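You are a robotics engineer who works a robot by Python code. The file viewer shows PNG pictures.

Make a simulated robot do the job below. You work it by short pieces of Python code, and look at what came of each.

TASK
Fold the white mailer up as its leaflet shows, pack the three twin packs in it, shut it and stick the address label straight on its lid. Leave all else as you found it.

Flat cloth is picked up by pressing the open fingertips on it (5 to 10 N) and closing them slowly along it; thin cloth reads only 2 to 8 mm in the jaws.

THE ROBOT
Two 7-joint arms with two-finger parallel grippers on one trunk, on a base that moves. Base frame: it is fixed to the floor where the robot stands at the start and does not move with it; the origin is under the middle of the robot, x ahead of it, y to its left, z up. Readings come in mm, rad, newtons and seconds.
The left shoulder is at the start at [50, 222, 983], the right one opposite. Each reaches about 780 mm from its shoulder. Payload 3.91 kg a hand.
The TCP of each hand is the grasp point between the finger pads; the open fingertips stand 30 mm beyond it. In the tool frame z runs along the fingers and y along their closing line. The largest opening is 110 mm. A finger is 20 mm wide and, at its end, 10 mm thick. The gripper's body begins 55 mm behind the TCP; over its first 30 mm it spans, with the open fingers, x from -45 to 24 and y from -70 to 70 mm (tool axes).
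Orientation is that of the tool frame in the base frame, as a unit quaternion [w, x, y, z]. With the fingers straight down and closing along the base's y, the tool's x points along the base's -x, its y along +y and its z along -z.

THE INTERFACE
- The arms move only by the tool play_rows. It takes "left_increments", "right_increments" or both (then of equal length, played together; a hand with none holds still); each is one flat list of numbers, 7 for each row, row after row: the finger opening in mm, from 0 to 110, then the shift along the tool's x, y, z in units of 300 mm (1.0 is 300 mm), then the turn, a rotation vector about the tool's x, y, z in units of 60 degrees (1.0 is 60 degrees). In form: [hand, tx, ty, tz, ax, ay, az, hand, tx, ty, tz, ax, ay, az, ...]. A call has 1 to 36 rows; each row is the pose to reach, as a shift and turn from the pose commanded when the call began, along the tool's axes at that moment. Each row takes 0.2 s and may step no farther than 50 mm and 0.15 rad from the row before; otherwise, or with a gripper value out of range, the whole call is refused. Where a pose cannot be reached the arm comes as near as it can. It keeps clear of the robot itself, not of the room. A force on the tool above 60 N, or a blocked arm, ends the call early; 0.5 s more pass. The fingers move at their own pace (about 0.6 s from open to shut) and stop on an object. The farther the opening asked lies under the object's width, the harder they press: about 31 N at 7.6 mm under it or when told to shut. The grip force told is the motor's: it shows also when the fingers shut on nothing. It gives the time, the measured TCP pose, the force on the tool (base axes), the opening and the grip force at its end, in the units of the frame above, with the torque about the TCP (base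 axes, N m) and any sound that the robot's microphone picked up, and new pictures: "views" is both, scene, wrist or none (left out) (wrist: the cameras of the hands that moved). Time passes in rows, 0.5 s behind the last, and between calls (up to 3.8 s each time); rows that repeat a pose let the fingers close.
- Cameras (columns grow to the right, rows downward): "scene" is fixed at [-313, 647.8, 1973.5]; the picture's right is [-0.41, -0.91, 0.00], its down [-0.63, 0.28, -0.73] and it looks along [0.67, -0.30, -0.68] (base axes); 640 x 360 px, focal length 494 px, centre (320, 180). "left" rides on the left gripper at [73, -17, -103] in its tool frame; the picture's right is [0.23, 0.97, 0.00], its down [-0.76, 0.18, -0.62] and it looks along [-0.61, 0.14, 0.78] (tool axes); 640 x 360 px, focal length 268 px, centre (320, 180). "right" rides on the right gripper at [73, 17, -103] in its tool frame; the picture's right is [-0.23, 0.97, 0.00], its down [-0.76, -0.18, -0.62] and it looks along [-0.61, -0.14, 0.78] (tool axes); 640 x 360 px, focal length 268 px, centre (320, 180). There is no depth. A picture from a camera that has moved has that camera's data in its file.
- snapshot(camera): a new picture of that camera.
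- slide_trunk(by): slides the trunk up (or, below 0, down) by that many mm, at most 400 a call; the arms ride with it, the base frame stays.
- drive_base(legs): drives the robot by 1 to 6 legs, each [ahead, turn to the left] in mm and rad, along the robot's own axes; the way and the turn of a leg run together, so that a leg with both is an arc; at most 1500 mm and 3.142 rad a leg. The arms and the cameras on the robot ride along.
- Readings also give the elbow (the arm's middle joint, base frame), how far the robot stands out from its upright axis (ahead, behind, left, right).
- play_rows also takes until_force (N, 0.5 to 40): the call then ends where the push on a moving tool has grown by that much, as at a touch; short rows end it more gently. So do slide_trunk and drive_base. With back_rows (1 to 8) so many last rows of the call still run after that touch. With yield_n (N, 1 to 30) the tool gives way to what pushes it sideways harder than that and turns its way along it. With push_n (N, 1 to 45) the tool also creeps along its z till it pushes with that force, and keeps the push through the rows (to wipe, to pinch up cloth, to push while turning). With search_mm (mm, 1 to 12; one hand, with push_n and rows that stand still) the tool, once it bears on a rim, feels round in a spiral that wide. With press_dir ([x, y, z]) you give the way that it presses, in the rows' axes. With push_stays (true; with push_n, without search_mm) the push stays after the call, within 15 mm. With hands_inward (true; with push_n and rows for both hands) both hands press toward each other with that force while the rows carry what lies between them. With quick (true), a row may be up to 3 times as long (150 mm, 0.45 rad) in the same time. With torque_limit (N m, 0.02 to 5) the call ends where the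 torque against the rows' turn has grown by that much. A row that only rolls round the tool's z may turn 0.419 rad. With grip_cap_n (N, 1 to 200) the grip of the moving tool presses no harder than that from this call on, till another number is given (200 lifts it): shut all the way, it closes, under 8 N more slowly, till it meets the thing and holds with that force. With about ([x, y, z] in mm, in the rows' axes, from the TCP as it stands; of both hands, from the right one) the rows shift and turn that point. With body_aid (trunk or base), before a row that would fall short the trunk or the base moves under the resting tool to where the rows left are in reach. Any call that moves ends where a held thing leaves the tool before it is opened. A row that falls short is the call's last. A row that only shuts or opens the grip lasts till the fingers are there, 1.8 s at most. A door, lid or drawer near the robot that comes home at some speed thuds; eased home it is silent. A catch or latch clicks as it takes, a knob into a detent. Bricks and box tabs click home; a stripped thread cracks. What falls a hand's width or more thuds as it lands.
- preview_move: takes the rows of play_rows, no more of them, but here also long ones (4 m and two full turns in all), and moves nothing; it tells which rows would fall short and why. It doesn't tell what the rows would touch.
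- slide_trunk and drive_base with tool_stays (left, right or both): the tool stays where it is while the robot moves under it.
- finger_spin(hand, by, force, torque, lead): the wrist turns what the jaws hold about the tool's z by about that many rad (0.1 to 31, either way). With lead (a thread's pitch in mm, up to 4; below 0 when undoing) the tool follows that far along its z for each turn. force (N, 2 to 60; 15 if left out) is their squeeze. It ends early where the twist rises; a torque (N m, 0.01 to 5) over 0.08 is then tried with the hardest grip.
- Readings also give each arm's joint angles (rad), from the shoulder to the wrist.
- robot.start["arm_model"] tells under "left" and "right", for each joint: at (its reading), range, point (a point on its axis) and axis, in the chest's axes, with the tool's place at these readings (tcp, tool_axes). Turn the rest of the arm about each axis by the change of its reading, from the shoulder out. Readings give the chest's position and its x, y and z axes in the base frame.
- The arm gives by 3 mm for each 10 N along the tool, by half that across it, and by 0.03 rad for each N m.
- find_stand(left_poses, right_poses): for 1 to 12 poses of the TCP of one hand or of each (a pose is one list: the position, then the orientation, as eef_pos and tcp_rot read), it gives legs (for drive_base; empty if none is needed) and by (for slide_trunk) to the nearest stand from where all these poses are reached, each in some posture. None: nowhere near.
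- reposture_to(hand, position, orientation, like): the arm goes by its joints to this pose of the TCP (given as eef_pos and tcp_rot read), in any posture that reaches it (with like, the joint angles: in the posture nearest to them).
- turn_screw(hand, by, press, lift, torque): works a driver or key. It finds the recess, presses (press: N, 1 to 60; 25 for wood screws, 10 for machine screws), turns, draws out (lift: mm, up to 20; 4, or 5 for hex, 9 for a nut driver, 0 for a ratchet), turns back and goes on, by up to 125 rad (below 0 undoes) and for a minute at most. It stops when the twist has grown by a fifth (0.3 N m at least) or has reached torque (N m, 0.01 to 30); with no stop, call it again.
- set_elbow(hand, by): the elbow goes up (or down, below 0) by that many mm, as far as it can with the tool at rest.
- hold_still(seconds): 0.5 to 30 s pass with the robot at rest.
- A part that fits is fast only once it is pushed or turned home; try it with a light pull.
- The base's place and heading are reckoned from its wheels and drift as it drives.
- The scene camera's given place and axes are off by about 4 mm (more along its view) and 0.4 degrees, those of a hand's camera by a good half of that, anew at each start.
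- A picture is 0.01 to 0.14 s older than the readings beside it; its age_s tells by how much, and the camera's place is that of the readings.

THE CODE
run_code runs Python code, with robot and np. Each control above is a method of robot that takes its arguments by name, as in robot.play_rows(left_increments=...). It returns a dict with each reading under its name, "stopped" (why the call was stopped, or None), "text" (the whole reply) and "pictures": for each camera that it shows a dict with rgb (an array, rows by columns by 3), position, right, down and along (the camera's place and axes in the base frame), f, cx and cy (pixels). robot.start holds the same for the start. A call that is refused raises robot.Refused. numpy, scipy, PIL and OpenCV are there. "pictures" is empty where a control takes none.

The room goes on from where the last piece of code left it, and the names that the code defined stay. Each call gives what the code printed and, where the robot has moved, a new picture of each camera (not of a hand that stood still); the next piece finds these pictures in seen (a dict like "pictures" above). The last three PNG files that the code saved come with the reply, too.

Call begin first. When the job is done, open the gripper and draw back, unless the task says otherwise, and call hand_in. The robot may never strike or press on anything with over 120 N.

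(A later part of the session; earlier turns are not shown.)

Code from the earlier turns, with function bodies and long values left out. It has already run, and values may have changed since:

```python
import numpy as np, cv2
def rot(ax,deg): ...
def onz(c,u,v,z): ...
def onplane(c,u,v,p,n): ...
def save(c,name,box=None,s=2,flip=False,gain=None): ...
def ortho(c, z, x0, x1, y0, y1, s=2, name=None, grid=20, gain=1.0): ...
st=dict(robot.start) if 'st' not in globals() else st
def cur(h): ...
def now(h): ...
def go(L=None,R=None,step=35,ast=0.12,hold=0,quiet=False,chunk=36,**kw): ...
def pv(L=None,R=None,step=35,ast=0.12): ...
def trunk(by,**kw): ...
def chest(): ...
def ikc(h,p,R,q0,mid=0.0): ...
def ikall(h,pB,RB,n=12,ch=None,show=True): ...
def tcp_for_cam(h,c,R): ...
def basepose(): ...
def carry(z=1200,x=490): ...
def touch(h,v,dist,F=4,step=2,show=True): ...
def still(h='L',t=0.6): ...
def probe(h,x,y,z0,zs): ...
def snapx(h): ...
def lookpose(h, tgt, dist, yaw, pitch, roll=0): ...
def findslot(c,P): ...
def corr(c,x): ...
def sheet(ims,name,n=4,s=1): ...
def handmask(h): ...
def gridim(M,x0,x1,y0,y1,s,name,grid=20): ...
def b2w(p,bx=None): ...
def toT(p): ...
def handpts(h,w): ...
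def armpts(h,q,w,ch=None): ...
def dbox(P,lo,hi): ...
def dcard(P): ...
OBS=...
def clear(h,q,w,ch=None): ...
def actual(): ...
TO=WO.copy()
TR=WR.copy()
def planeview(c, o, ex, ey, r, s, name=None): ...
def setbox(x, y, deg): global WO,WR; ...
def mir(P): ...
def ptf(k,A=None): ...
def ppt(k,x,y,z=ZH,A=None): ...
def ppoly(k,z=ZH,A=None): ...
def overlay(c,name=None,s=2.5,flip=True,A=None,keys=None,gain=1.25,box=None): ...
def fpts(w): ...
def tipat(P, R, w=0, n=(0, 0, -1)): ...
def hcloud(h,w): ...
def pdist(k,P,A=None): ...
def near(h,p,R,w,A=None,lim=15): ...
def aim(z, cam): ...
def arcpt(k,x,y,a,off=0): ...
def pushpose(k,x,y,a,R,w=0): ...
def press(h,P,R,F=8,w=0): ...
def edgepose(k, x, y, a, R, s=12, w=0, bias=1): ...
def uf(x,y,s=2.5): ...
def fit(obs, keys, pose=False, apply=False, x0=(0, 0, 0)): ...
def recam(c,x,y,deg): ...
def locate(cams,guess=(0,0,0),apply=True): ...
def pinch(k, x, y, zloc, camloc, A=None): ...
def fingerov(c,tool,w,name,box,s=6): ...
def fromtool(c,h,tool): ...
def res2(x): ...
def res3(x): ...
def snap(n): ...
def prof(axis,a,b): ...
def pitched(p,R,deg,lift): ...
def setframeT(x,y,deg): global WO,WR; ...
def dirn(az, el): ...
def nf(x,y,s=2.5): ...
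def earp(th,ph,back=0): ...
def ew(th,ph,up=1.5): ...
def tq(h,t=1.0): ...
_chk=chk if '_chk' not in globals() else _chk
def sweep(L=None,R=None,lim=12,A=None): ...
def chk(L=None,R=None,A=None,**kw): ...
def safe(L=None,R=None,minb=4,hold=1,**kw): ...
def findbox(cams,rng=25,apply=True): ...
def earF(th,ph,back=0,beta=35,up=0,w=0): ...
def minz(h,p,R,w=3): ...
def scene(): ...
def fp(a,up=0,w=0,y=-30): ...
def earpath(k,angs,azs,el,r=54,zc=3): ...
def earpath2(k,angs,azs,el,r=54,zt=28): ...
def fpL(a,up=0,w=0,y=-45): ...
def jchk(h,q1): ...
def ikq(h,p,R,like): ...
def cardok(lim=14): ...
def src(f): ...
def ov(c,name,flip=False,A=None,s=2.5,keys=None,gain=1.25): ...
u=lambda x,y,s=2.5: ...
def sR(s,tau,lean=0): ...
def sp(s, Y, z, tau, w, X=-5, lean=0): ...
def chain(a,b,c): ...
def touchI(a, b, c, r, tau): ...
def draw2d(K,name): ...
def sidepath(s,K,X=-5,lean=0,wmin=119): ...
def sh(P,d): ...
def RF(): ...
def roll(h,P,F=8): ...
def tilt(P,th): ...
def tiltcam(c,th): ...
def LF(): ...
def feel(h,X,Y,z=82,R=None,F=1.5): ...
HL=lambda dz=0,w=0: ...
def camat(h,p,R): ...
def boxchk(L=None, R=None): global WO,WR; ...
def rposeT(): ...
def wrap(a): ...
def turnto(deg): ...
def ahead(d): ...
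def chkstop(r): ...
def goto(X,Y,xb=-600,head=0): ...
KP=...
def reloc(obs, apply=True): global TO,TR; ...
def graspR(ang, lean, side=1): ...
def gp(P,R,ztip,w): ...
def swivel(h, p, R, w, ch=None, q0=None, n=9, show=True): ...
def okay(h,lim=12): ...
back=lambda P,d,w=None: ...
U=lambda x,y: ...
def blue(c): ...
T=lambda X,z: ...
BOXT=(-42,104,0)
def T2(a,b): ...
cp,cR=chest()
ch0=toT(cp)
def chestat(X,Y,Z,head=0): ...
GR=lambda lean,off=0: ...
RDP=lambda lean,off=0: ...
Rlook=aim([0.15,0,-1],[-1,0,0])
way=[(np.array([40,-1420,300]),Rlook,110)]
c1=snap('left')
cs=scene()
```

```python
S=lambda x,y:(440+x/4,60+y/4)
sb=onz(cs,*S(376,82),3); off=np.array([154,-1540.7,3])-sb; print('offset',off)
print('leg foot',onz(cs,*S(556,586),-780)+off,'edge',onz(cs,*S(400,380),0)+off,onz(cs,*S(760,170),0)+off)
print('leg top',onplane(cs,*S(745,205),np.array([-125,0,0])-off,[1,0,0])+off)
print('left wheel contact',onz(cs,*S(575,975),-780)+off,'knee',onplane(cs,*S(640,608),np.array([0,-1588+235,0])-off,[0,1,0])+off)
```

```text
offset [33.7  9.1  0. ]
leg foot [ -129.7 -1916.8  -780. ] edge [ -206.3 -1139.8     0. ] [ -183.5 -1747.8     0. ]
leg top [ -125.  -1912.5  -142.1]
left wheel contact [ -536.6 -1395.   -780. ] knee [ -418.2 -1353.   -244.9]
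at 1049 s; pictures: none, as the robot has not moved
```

```python
ahead(-395-rposeT()[0]); print(rposeT())
Rr_=graspR(11.7,12,-1); G=gp([191.5,-1442,0],Rr_,2.5,72)
way=[back(G,170),back(G,70),G]
m=_chk(L=way); r=pv(L=way)
go(L=way[0],hold=1); okay('L')
go(L=way[1],step=20,hold=2); okay('L')
c1=snap('left'); save(c1,'a.png',s=2,flip=True); ortho(c1,17,80,300,-1560,-1360,s=4,name='b.png',gain=1.3,grid=10)
```

```text
[ -395.3 -1592.     -2.5]
9 rows {'Lmg': (0.25, 0), 'LtableF': (3.0, 8), 'Lpens': (46.0, 7), 'Lparts': (15.0, 8), 'Lleaf1': (58.0, 8), 'Lsign0': (17.0, 8), 'Lsign1': (24.0, 8)}
  q L [1.07, 0.37, -1.4, 0.98, 1.02, -1.17, 0.93]
9 rows: every row is in reach
 L p=[  153.4 -1452.    201.7] d=[ 0.6 -1.4  1. ] e=0.004 F=[-0.2  0.2  0.3] w=71.9 g=0.2
  clear {'sign1': 40} el [  -79. -1248.   351.]
 L p=[  170.7 -1446.9   102.5] d=[-1.5 -0.8  0.1] e=0.002 F=[-0.1 -0.1  0.7] w=71.9 g=0.0
  clear {'pens': 58, 'parts': 29, 'leaf1': 62, 'sign0': 38, 'sign1': 26} el [  -84. -1266.   317.]
at 1053 s; pictures: scene, right, left, a.png, b.png
```

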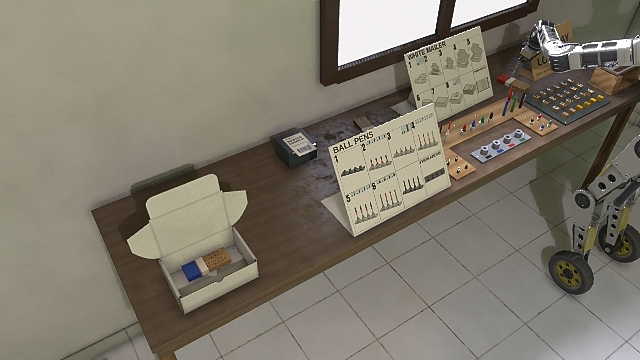

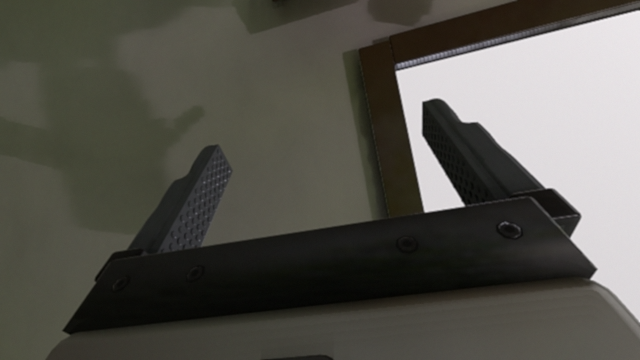

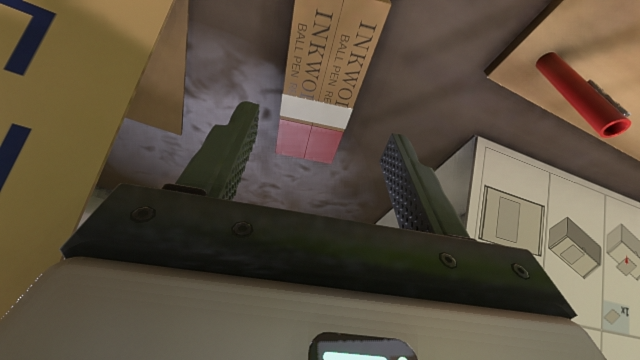

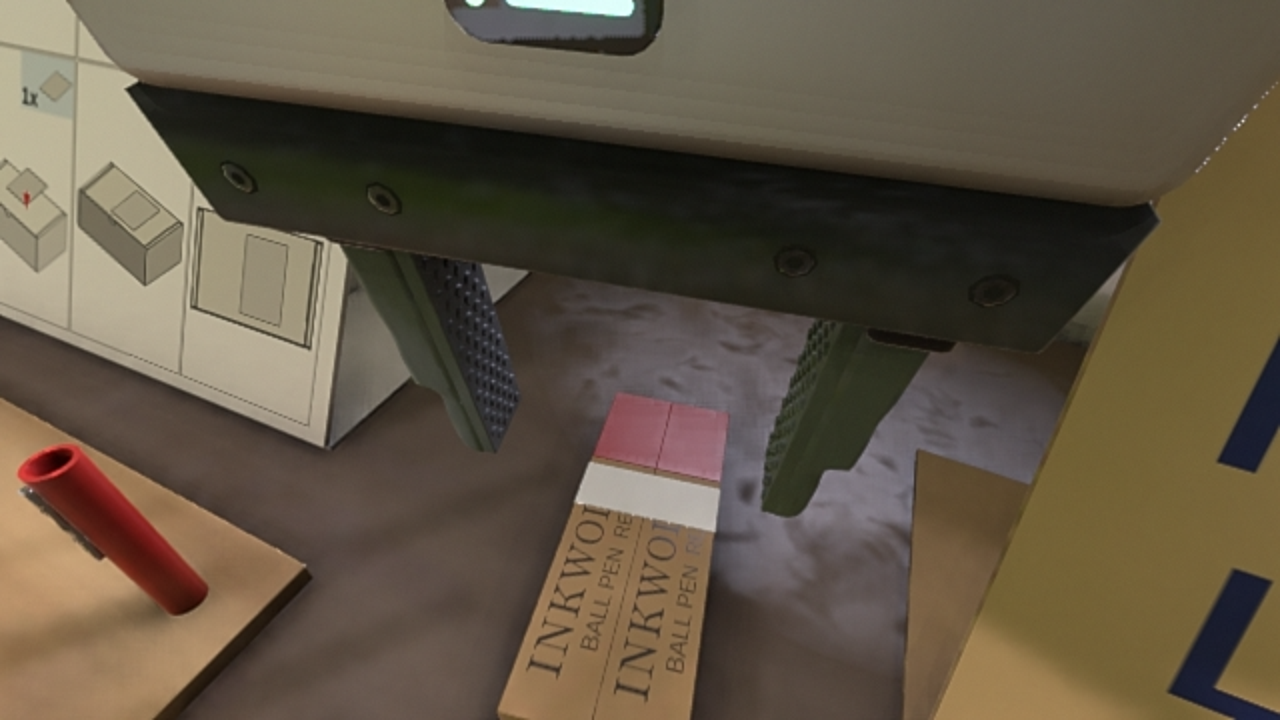

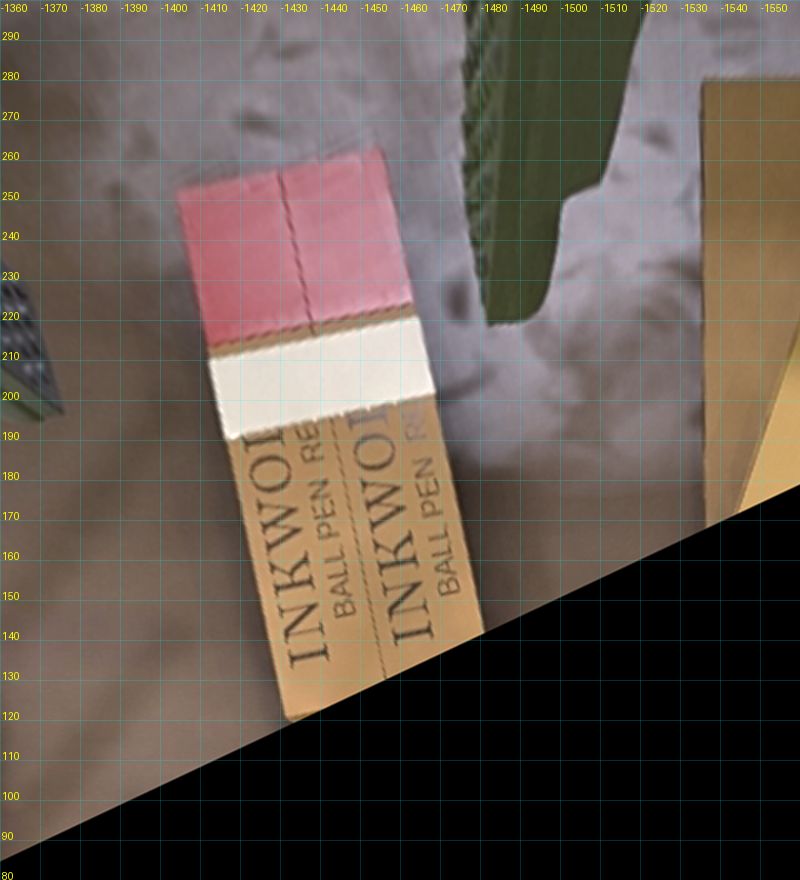

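```python
save(c1,'a.png',box=(460,130,640,310),s=6,flip=True,gain=1.2); cleaf=c1
G=gp([192,-1444.5,0],Rr_,2.5,72)
r=go(L=back(G,25),step=12,hold=1,until_force=4); okay('L',8)
r=go(L=G,step=6,hold=2,until_force=4); okay('L',8)
if not r['stopped']:
    p,R=cur('L'); go(L=(p,R,58),hold=1,quiet=True); r=go(L=(p,R,0),hold=5,filt=False); zred=now('L')[0][2]; Rred=R
    a=snap('left')
    go(L=(p+[0,0,15],R,0),step=5,hold=1); 
    go(L=(p+[-15,3,90],R,0),step=20,hold=1); okay('L',8)
    b=snap('left'); sheet([a['rgb'][::-1,::-1],b['rgb'][::-1,::-1]],'b.png',n=2,s=1)
```

```text
L p=[  183.6 -1447.1    58.9] d=[ 0.7 -0.4  0.4] e=0.002 F=[0.5 0.  0.1] w=71.9 g=0.1
  clear {'pens': 49, 'parts': 30, 'leaf1': 62, 'sign0': 31, 'sign1': 24} el [  -81. -1287.   302.]
 L p=[  189.  -1444.4    34.8] d=[0.9 0.7 0.6] e=0.003 F=[-0.5  0.3 -0.3] w=71.9 g=0.0
  clear {'pens': 48, 'parts': 17, 'leaf0': 66, 'leaf1': 60, 'sign0': 17, 'sign1': 23} el [  -84. -1298.   292.]
 L p=[  188.7 -1444.4    34.9] d=[0.6 0.7 0.7] e=0.003 F=[ 0.9 -0.5 -0.6] w=51.2 g=31.2
 L p=[  187.3 -1443.5    49.2] d=[-0.5  1.1  0. ] e=0.002 F=[-0.1 -0.8  0.4] w=51.2 g=31.1
 L p=[  172.  -1444.1   124.8] d=[-0.7 -1.4  0.4] e=0.002 F=[ 0.1  0.4 -0.8] w=51.2 g=31.0
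  clear {'parts': 45, 'leaf1': 61, 'sign1': 30} el [  -85. -1259.   326.]
at 1062 s; pictures: scene, left, a.png, b.png
```

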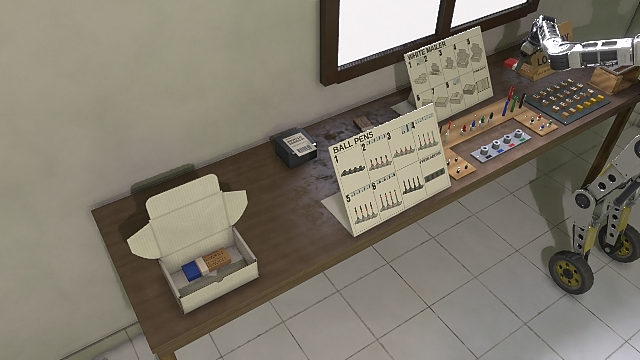

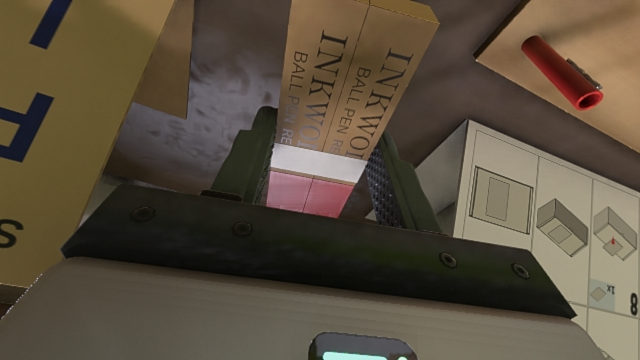

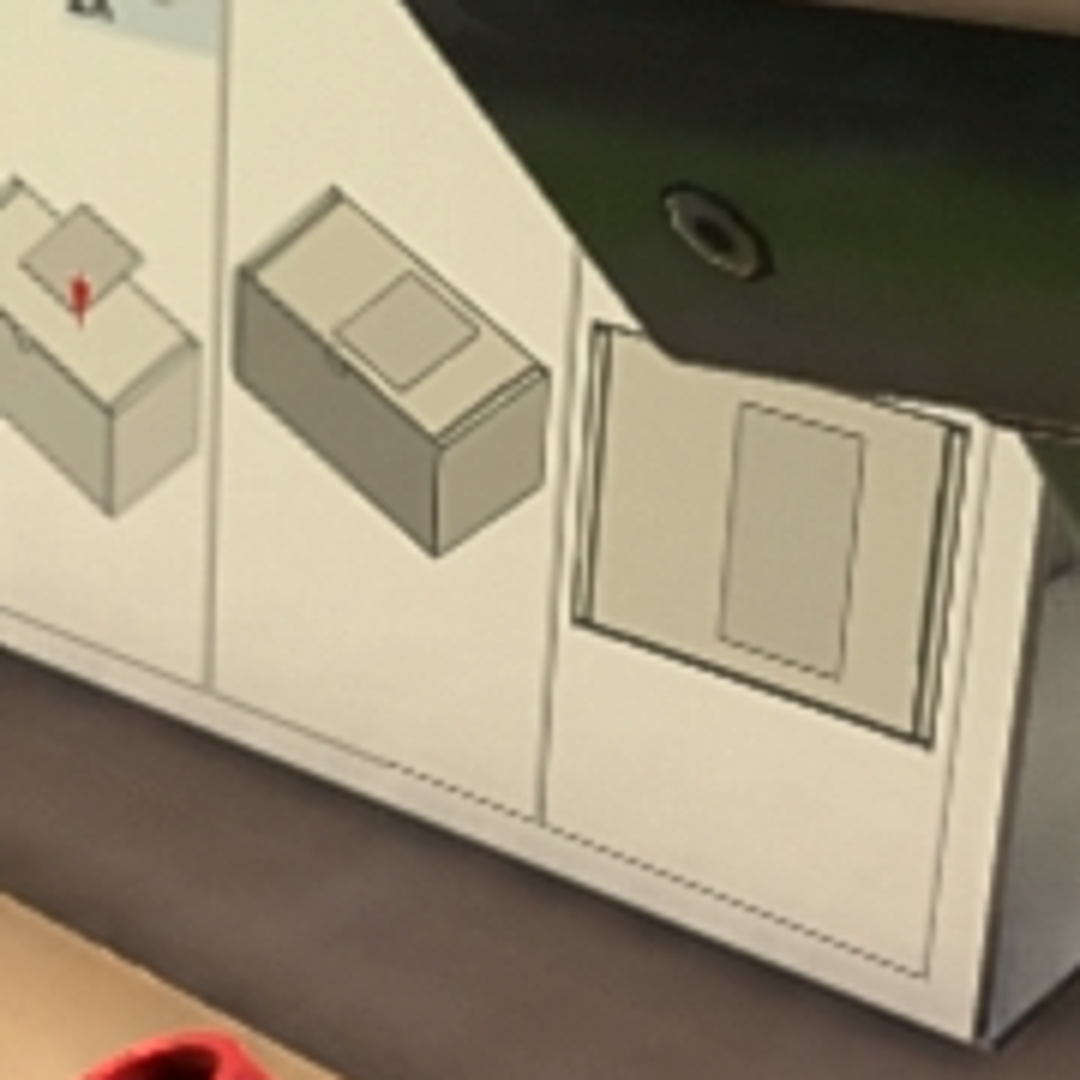

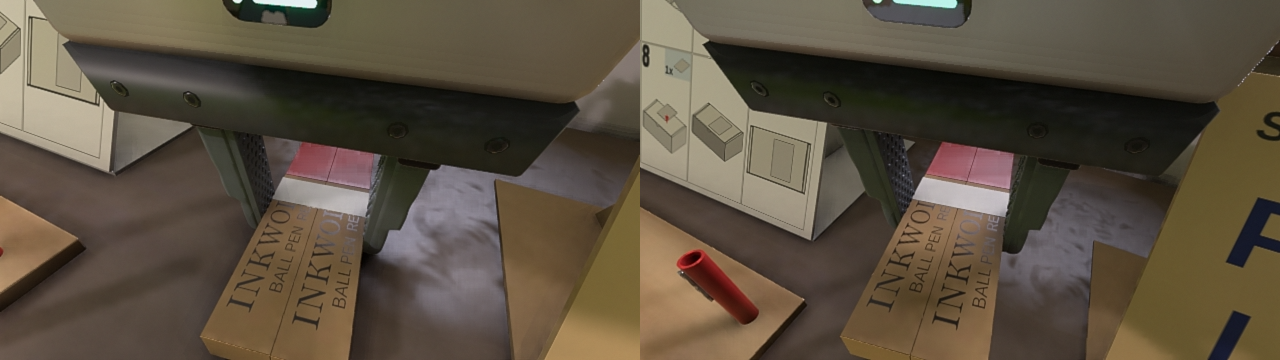

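```python
Hm=cv2.getPerspectiveTransform(np.float32([(594,322),(970,430),(931,749),(572,623)]),np.float32([(75.2,117.2),(75.2,-117.2),(-75.2,-117.2),(-75.2,117.2)]))
LL=cv2.perspectiveTransform(np.float32([[(742,402),(863,437),(838,680),(720,638)]]),Hm)[0]; print(LL,LL.mean(0))
p,R=cur('L')
go(L=(p+[-50,10,170],R,0),step=25); okay('L',8)
def packpx(c,ch):
    a=c['rgb'].astype(int); o=[i for i in range(3) if i!=ch]; m=(a[...,ch]>a[...,o[0]]+20)&(a[...,ch]>a[...,o[1]]+12); 
    return a[60:200,270:400].astype(np.uint8)
carry(1230,450); actual()
a=snap('left')
goto(-450,-690)
b=snap('left'); sheet([a['rgb'][::-1,::-1],b['rgb'][::-1,::-1]],'b.png',n=2,s=1); print(st['left_gripper_width'])
way=[(np.array([70,-790,400]),aim([0.1,0,-1],[-1,0,0]),110)]
m=_chk(R=way); r=pv(R=way)
if 'every row' in r['text']: go(R=way,hold=2); okay('R')
c1=snap('right'); save(c1,'a.png',s=2.5,flip=True)
```

```text
[[ 58.   18.6]
 [ 58.3 -56.4]
 [-57.8 -57.2]
 [-57.1  18.7]] [  0.3 -19.1]
 L p=[  123.4 -1433.1   293.7] d=[ 0.5 -0.3 -0.5] e=0.006 F=[-0.2  0.2 -0.6] w=51.2 g=30.9
  clear {} el [  -81. -1223.   390.]
 L p=[   64.  -1384.3   448.6] d=[-0.6 -1.6 -1. ] e=0.005 F=[-0.2 -0.5 -0.4] w=51.2 g=30.8
 R p=[   43.2 -1841.2   450.4] d=[-1.   0.2  0.3] e=0.003 F=[ 0.  -0.4  0.5] w=110.0 g=0.1
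L {} [1.487, 0.979, -0.888, 2.196, 1.155, -1.754, 1.023] elbow [ -145.5 -1139.2   435.4]
R {} [1.848, 1.077, -1.311, 2.194, 1.265, -1.552, 1.089] elbow [ -216.7 -2077.3   485.4]
at [-454.4 -694.5    1.9] 1082.7
51.2
6 rows {'Rmg': (0.25, 5)}
  q R [1.85, 0.42, -1.5, 1.31, 1.69, -1.75, 0.94]
6 rows: every row is in reach
 R p=[  70.9 -788.2  400.8] d=[0.7 1.2 0.6] e=0.002 F=[-0.7 -0.3  0.9] w=110.0 g=0.0
  clear {} el [ -119. -1005.   498.]
at 1085 s; pictures: scene, right, left, b.png, a.png
```

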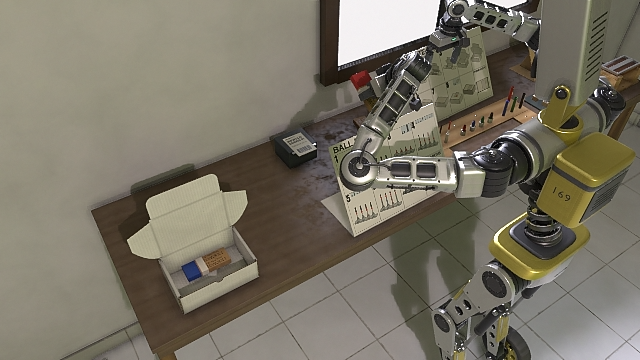

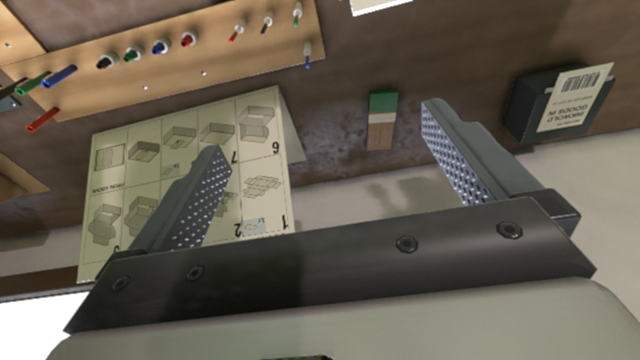

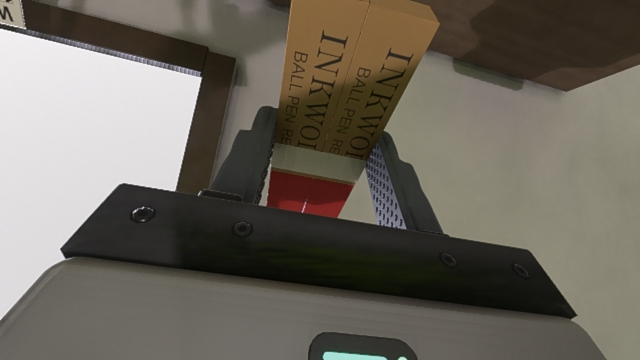

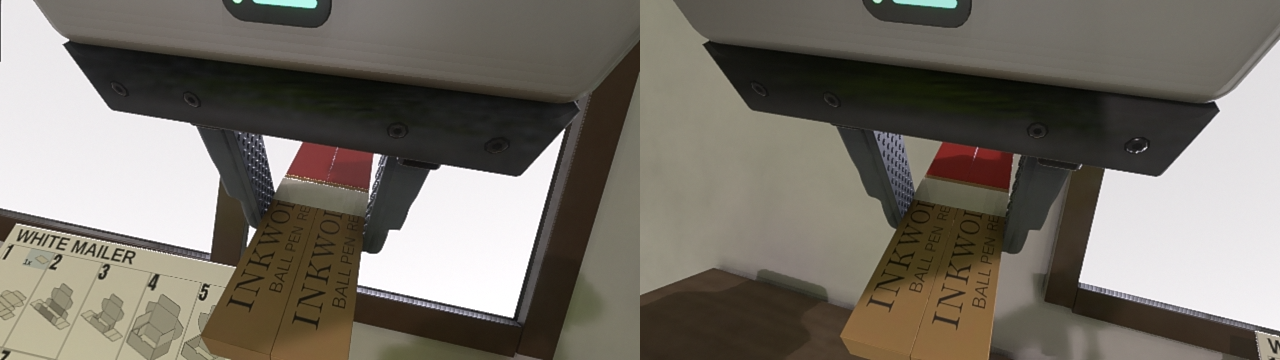

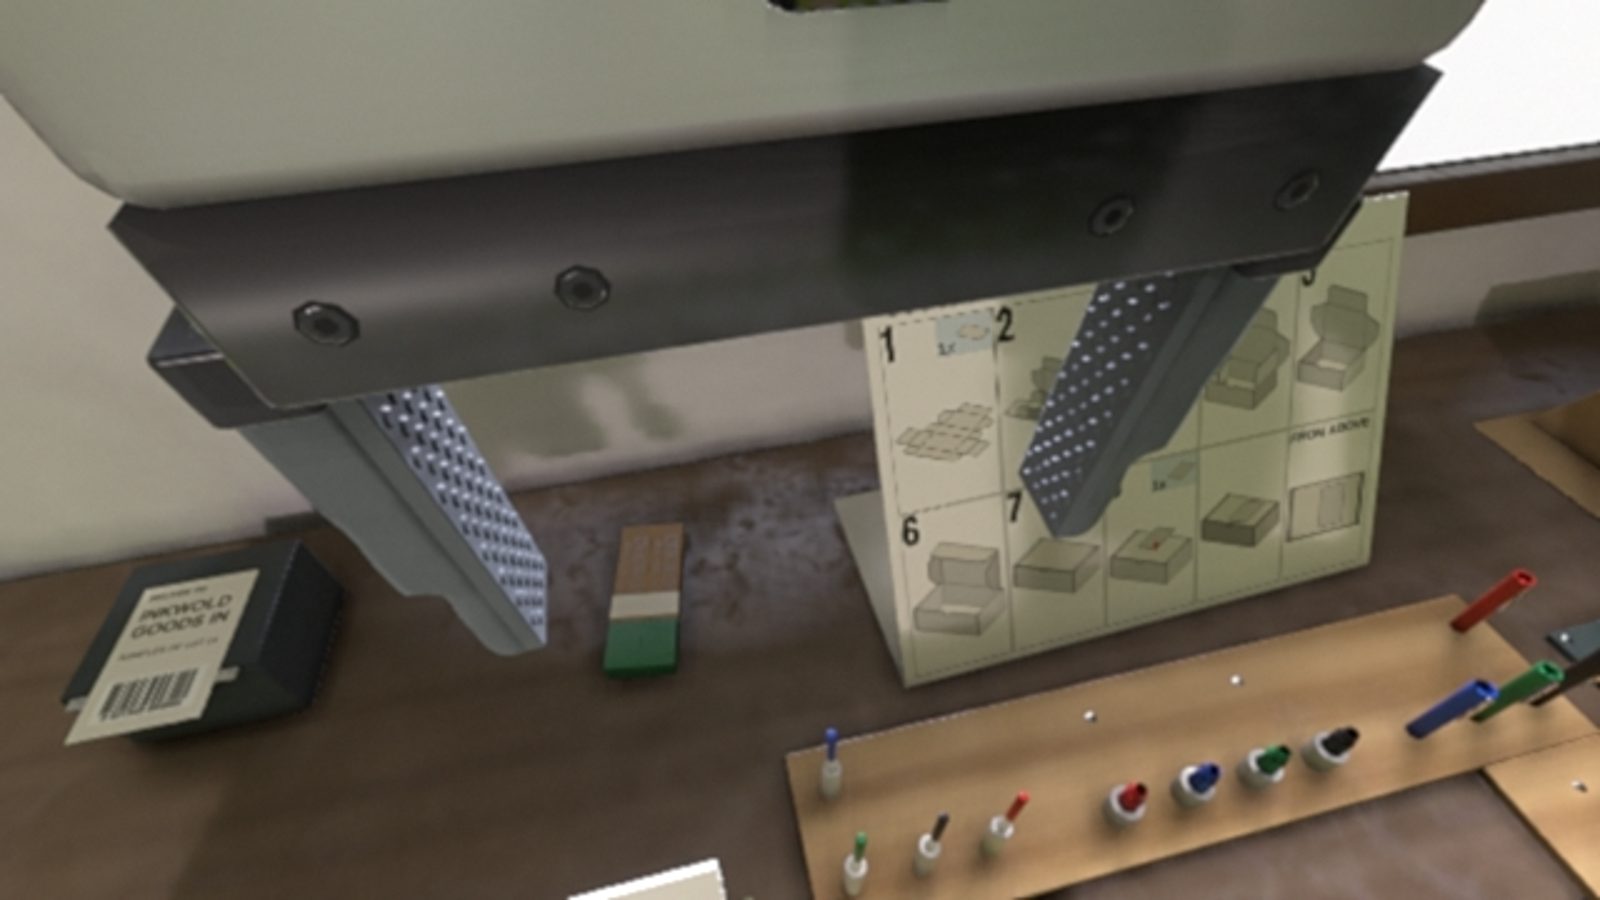

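```python
x=reloc([(c1,uf(152,587),KP['lFL']),(c1,uf(259,568),KP['lFR']),(c1,uf(198,720),KP['lNR']),(c1,uf(64,743),KP['lNL']),(c1,uf(905,687),KP['leafBL']),(c1,uf(1369,564),KP['leafBR']),(c1,uf(1524,578),KP['redpen']),(c1,uf(831,733),KP['refill'])])
c1=snap('right'); print('card top right',onz(c1,*uf(716,859),266),'green',[onz(c1,*uf(*q),17) for q in ((622,524),(683,523),(677,669),(603,671))])
print('refills',[onz(c1,*uf(*q),111).round() for q in ((861,836),(942,817),(1022,796))])
```

```text
shift [50.23, -4.14, -0.91] res [3.6, 0.2, 1.8, 0.2, 2.6, 2.6, 2.3, 1.3, -3.2, 1.6, -2.5, 0.6, -2.5, 0.3, -2.3, 3.3]
robot [-493.1 -698.2    2.9]
card top right [   7.3 -748.2  266. ] green [array([ 351.9, -678.3,   17. ]), array([ 340.6, -732.5,   17. ]), array([ 201.3, -715.3,   17. ]), array([ 212. , -660.1,   17. ])]
refills [array([  40., -810.,  111.]), array([  40., -854.,  111.]), array([  40., -899.,  111.])]
at 1085 s; pictures: none, as the robot has not moved
```

```python
pr,Rr=cur('R'); go(R=(pr+[-60,0,20],Rr,None),quiet=True)
turnto(0); ahead(-350-rposeT()[0]); print(rposeT())
pl,Rl=cur('L'); go(L=(np.array([80,-330,470]),Rl,0),quiet=True)
r=trunk(-85,tool_stays='both'); actual(); print(toT(st['chest position']))
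Rg=graspR(-8.6,14,-1); G=gp([252,-693,0],Rg,2.5,72)
way=[(np.array([190,-770,290]),Rg,80),back(G,130),back(G,70),G]
m=_chk(R=way); r=pv(R=way)
```

```text
[-352.1 -696.8    0. ]
 L p=[  79.3 -332.7  469.9] d=[0. 0. 0.] e=0.000 F=[ 0.   0.2 -1.8] w=51.2 g=30.9
 R p=[ 112.8 -807.4  419.6] d=[0. 0. 0.] e=0.000 F=[ 0.3 -0.  -0.2] w=110.0 g=0.1
[537.2, -252.0, 1134.6] [-375.0, 108.0]
L {} [1.644, 1.197, -0.689, 1.885, 1.396, -1.838, 0.56] elbow [-176.9 -200.7  380.8]
R {} [2.04, 0.422, -1.4, 1.358, 1.85, -1.95, 1.054] elbow [  -49.6 -1022.8   484.1]
[-348.  -696.1  354.6]
14 rows {'Rmg': (0.15, 0), 'Rcard': (32.0, 13), 'RtableF': (3.0, 13)}
  q R [1.37, -0.11, -1.76, 0.65, 1.37, -1.17, 1.0]
14 rows: every row is in reach
at 1092 s; pictures: scene, right, left
```

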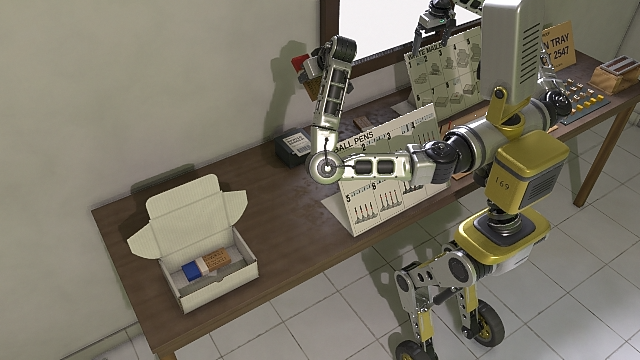

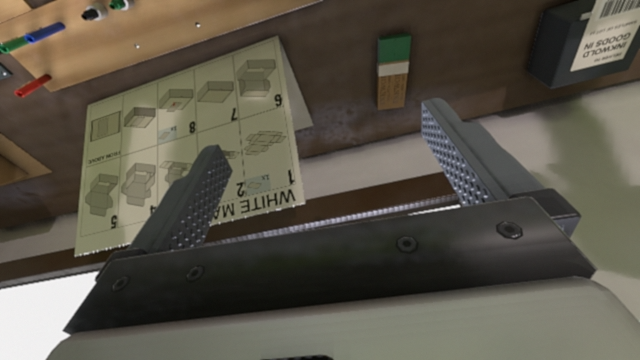

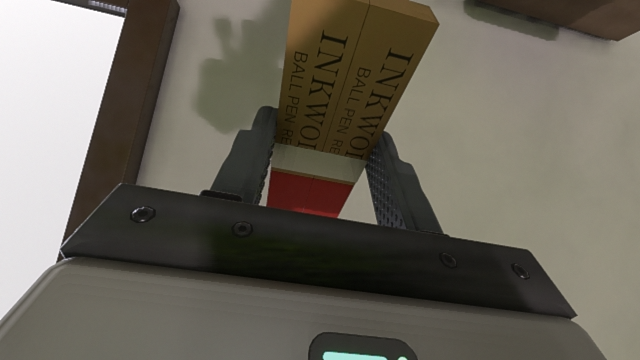

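```python
go(R=way[0],step=25,hold=1); okay('R',20)
go(R=way[1],step=20,hold=1); okay('R',20)
go(R=way[2],step=15,hold=2); okay('R',15)
c1=snap('right'); save(c1,'a.png',s=2,flip=True); ortho(c1,17,170,380,-780,-620,s=4,name='b.png',gain=1.3,grid=10)
```

```text
R p=[ 189.  -771.4  289. ] d=[-0.7 -1.  -0.7] e=0.003 F=[ 0.5  0.  -0.8] w=79.8 g=0.0
  clear {} el [ -24. -995.  443.]
 R p=[ 216.9 -688.4  159.2] d=[ 0.8 -0.6 -0.7] e=0.005 F=[ 0.9 -0.1 -0.6] w=72.8 g=0.1
  clear {} el [   0. -911.  374.]
 R p=[ 229.6 -689.3  104.3] d=[-0.4  0.3  1.6] e=0.004 F=[ 1.  -0.2 -0.2] w=72.8 g=0.0
  clear {'card': 62} el [   3. -897.  342.]
at 1097 s; pictures: scene, right, a.png, b.png
```

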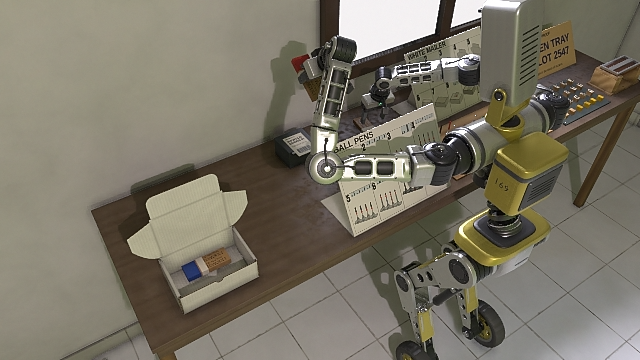

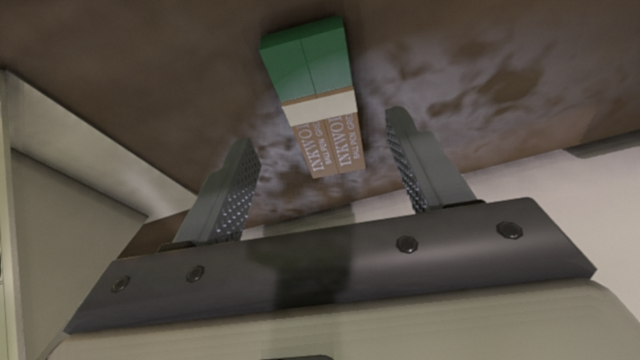

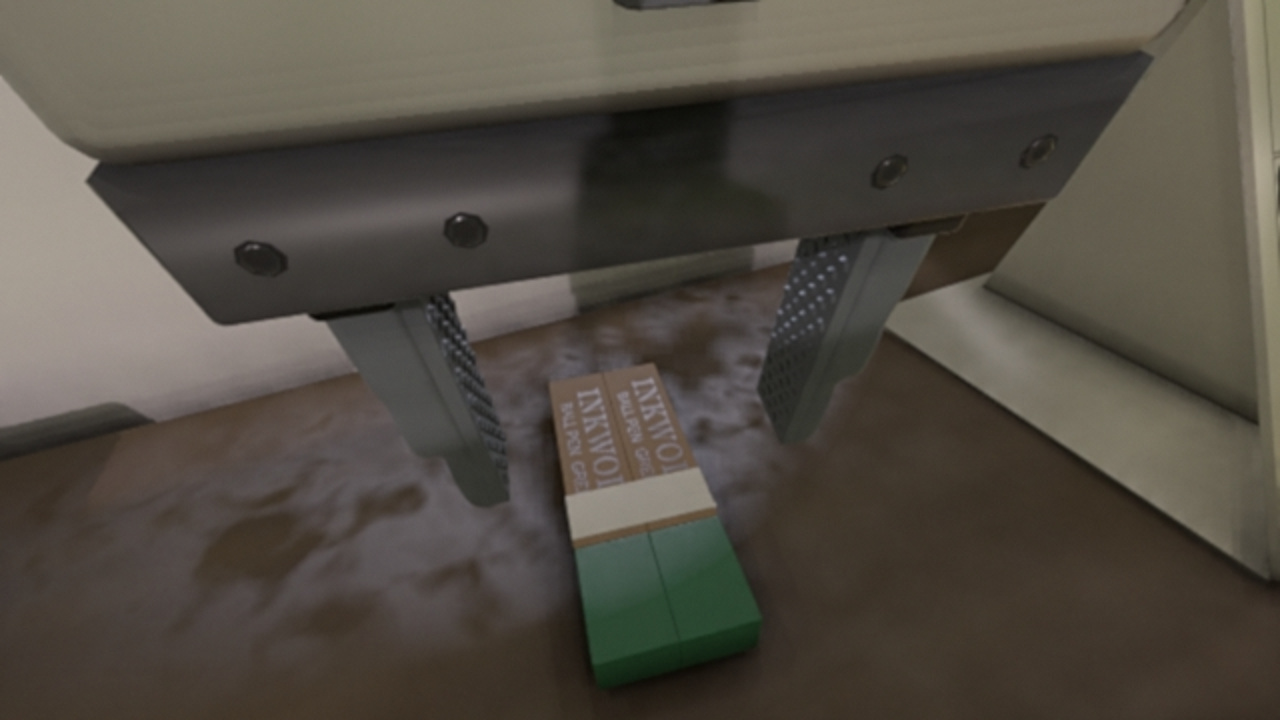

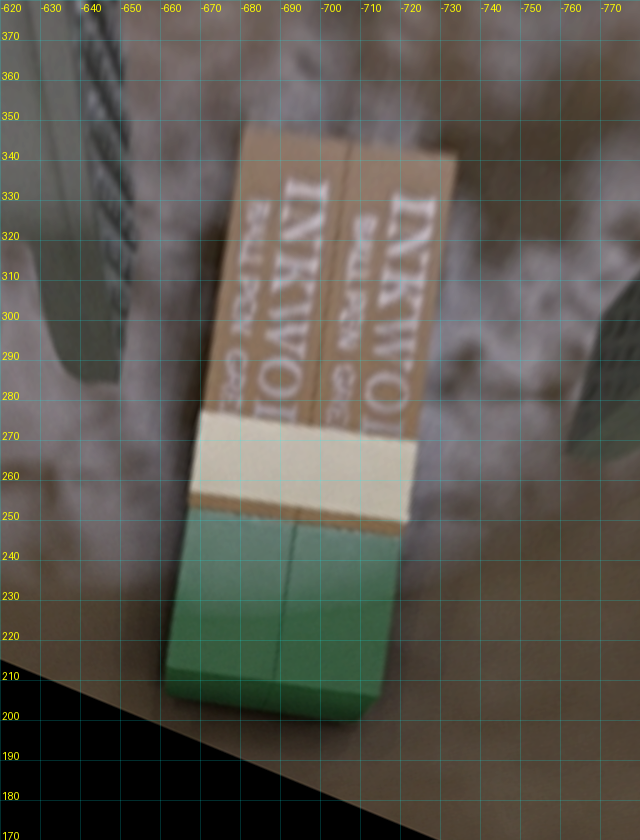

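```python
G=gp([256,-694.8,0],Rg,2.5,72)
r=go(R=back(G,30),step=12,hold=1,until_force=4); okay('R',12)
r=go(R=G,step=6,hold=2,until_force=4); okay('R',10)
if not r['stopped']:
    p,R=cur('R'); go(R=(p,R,58),hold=1,quiet=True); r=go(R=(p,R,0),hold=5,filt=False); zgreen=now('R')[0][2]
    a=snap('right')
    go(R=(p+[0,0,15],R,0),step=5,hold=1); 
    go(R=(p+[-20,0,100],R,0),step=20,hold=1); okay('R',12)
    b=snap('right'); sheet([a['rgb'][::-1,::-1],b['rgb'][::-1,::-1]],'b.png',n=2,s=1)
```

```text
R p=[ 243.8 -693.7   63.6] d=[ 0.  -0.5  0.3] e=0.005 F=[-0.6 -0.8  0.2] w=72.8 g=0.1
  clear {'card': 43} el [  -3. -879.  316.]
 R p=[ 250.  -693.3   34.1] d=[-0.7  0.5  0.1] e=0.003 F=[-0.4  0.7 -0.5] w=72.8 g=0.0
  clear {'card': 31} el [ -14. -859.  299.]
 R p=[ 250.1 -693.3   33.9] d=[-0.6  0.5 -0.1] e=0.002 F=[ 0.7 -0.7 -0.1] w=51.2 g=31.2
 R p=[ 253.1 -694.4   48.3] d=[ 1.8 -0.4 -0.5] e=0.002 F=[ 0.1 -0.2 -0.6] w=51.2 g=30.9
 R p=[ 230.1 -694.   133.4] d=[-0.4 -0.1 -0.5] e=0.002 F=[ 0.2 -0.4 -0.3] w=51.2 g=30.9
  clear {} el [  -2. -899.  363.]
at 1105 s; pictures: scene, right, b.png
```

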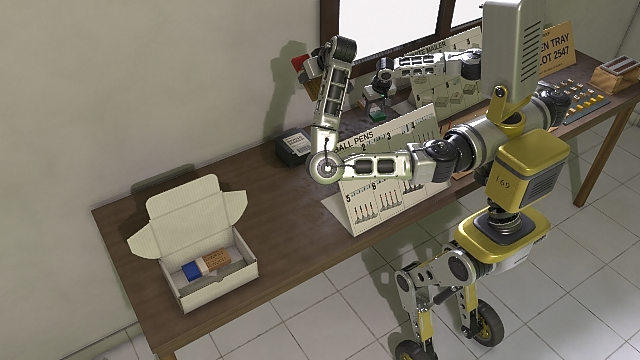

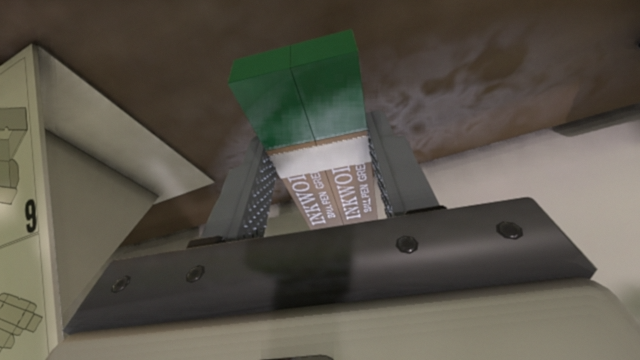

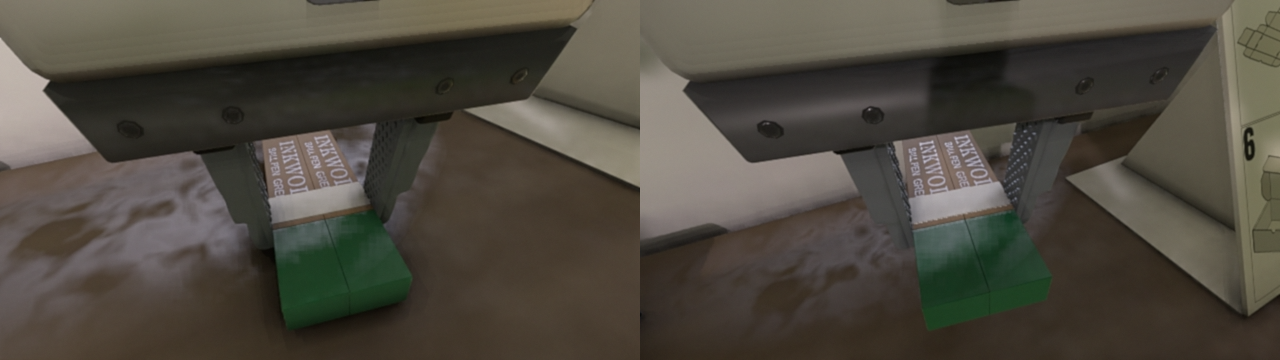

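```python
go(R=(np.array([185,-750,300]),cur('R')[1],0),step=25); okay('R',15)
r=trunk(80); 
go(R=(np.array([130,-850,440]),aim([0.5,0,-1],[-1,0,0]),0)); okay('R',15)
carry(1240,450); actual()
goto(-445,85)
print(st['left_gripper_width'],st['right_gripper_width'])
a=snap('left'); b=snap('right'); sheet([a['rgb'][::-1,::-1],b['rgb'][::-1,::-1]],'b.png',n=2,s=1)
```

```text
R p=[ 186.6 -750.7  300.3] d=[ 1.1 -0.5  0.2] e=0.002 F=[ 0.1 -0.2 -0.9] w=51.2 g=30.8
  clear {} el [ -23. -978.  451.]
 L p=[  78.9 -331.8  549.2] d=[0. 0. 0.] e=0.000 F=[-0.3  0.3  0.1] w=51.2 g=31.2
 R p=[ 186.4 -751.5  379.4] d=[0. 0. 0.] e=0.000 F=[ 1.   0.2 -0.2] w=51.2 g=31.0
[538.0, -251.9, 1210.3] [-455.0, 28.0]
 R p=[ 128.3 -849.9  440.6] d=[-1.2  0.1  0.4] e=0.004 F=[ 0.1 -0.2 -0.9] w=51.2 g=30.9
  clear {} el [  -90. -1100.   546.]
 L p=[ 105.1 -465.   461.2] d=[1.6 0.5 0.8] e=0.001 F=[ 0.2 -0.5  0.4] w=51.2 g=30.7
 R p=[ 104.6 -926.2  460.6] d=[ 1.3 -0.4  0.4] e=0.006 F=[ 0.5 -0.1  0.4] w=51.2 g=30.8
L {} [1.504, 0.948, -0.845, 2.147, 1.171, -1.794, 0.977] elbow [-113.5 -242.   435.3]
R {} [2.124, 1.077, -1.583, 2.154, 1.358, -1.45, 1.084] elbow [ -164.8 -1173.6   517.3]
at [-441.2   84.6    2.6] 1128.2
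51.2 51.2
at 1128 s; pictures: scene, right, left, b.png
```

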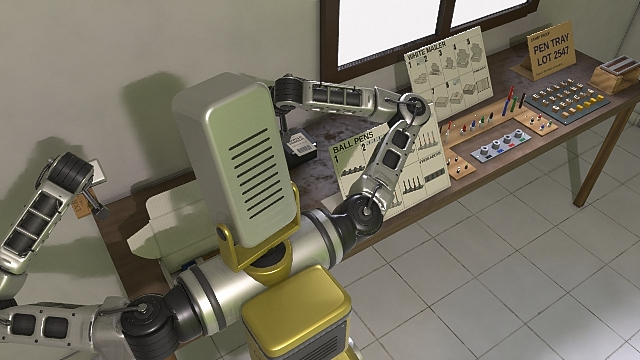

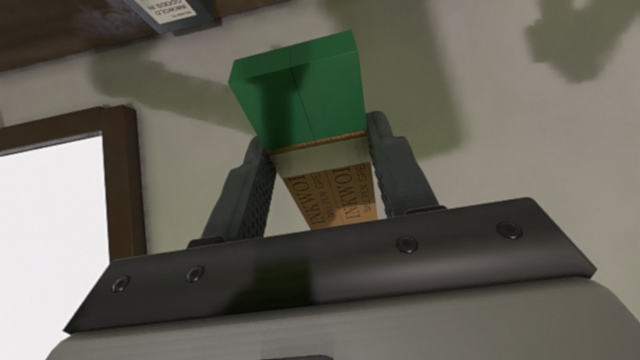

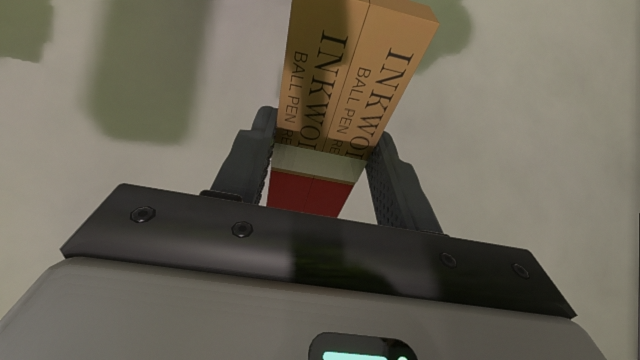

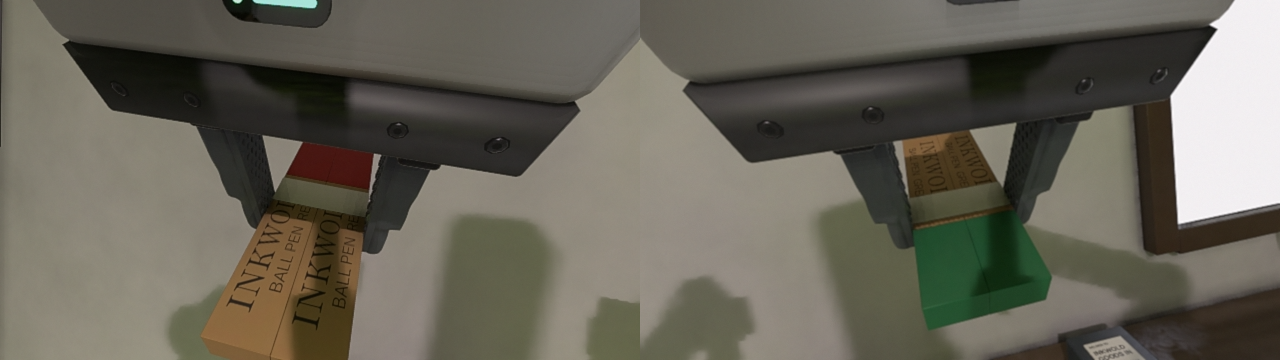

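```python
wl=[(np.array([-90,330,330]),aim([0.15,-0.1,-1],[-1,0.3,0]),0),(np.array([-100,300,230]),aim([0.05,-0.1,-1],[-1,0.3,0]),0)]
wr=[(np.array([-90,-130,340]),aim([0.15,0.1,-1],[-1,-0.3,0]),0),(np.array([-100,-90,230]),aim([0.05,0.1,-1],[-1,-0.3,0]),0)]
m=_chk(L=wl,R=wr); r=pv(L=wl,R=wr)
if 'every row' in r['text']: go(L=wl,R=wr,hold=2); actual()
setframeT(*BOXT)
cl=snap('left'); cr=snap('right'); ov(cl,'a.png',flip=True); ov(cr,'b.png',flip=True)
```

```text
10 rows {'Lmg': (0.23, 0), 'Rmg': (0.21, 8)}
  q L [1.29, 1.06, -1.3, 2.23, 1.47, -1.56, 0.82]
  q R [1.7, 1.06, -1.77, 2.3, 1.54, -1.35, 0.99]
10 rows: every row is in reach
 L p=[-100.5  299.1  230.1] d=[-0.4 -0.6  0.1] e=0.003 F=[1.  0.2 0. ] w=51.2 g=30.8
 R p=[-99.8 -91.8 229.9] d=[ 0.1 -1.2 -0.1] e=0.001 F=[-0.6  0.9 -0.6] w=51.2 g=30.7
L {} [1.038, 1.005, -1.026, 2.231, 1.405, -1.693, 0.803] elbow [-259.5  555.4  354.1]
R {} [1.731, 1.056, -1.813, 2.293, 1.543, -1.333, 0.984] elbow [-213.5 -378.1  456.5]
at 1131 s; pictures: scene, right, left, a.png, b.png
```

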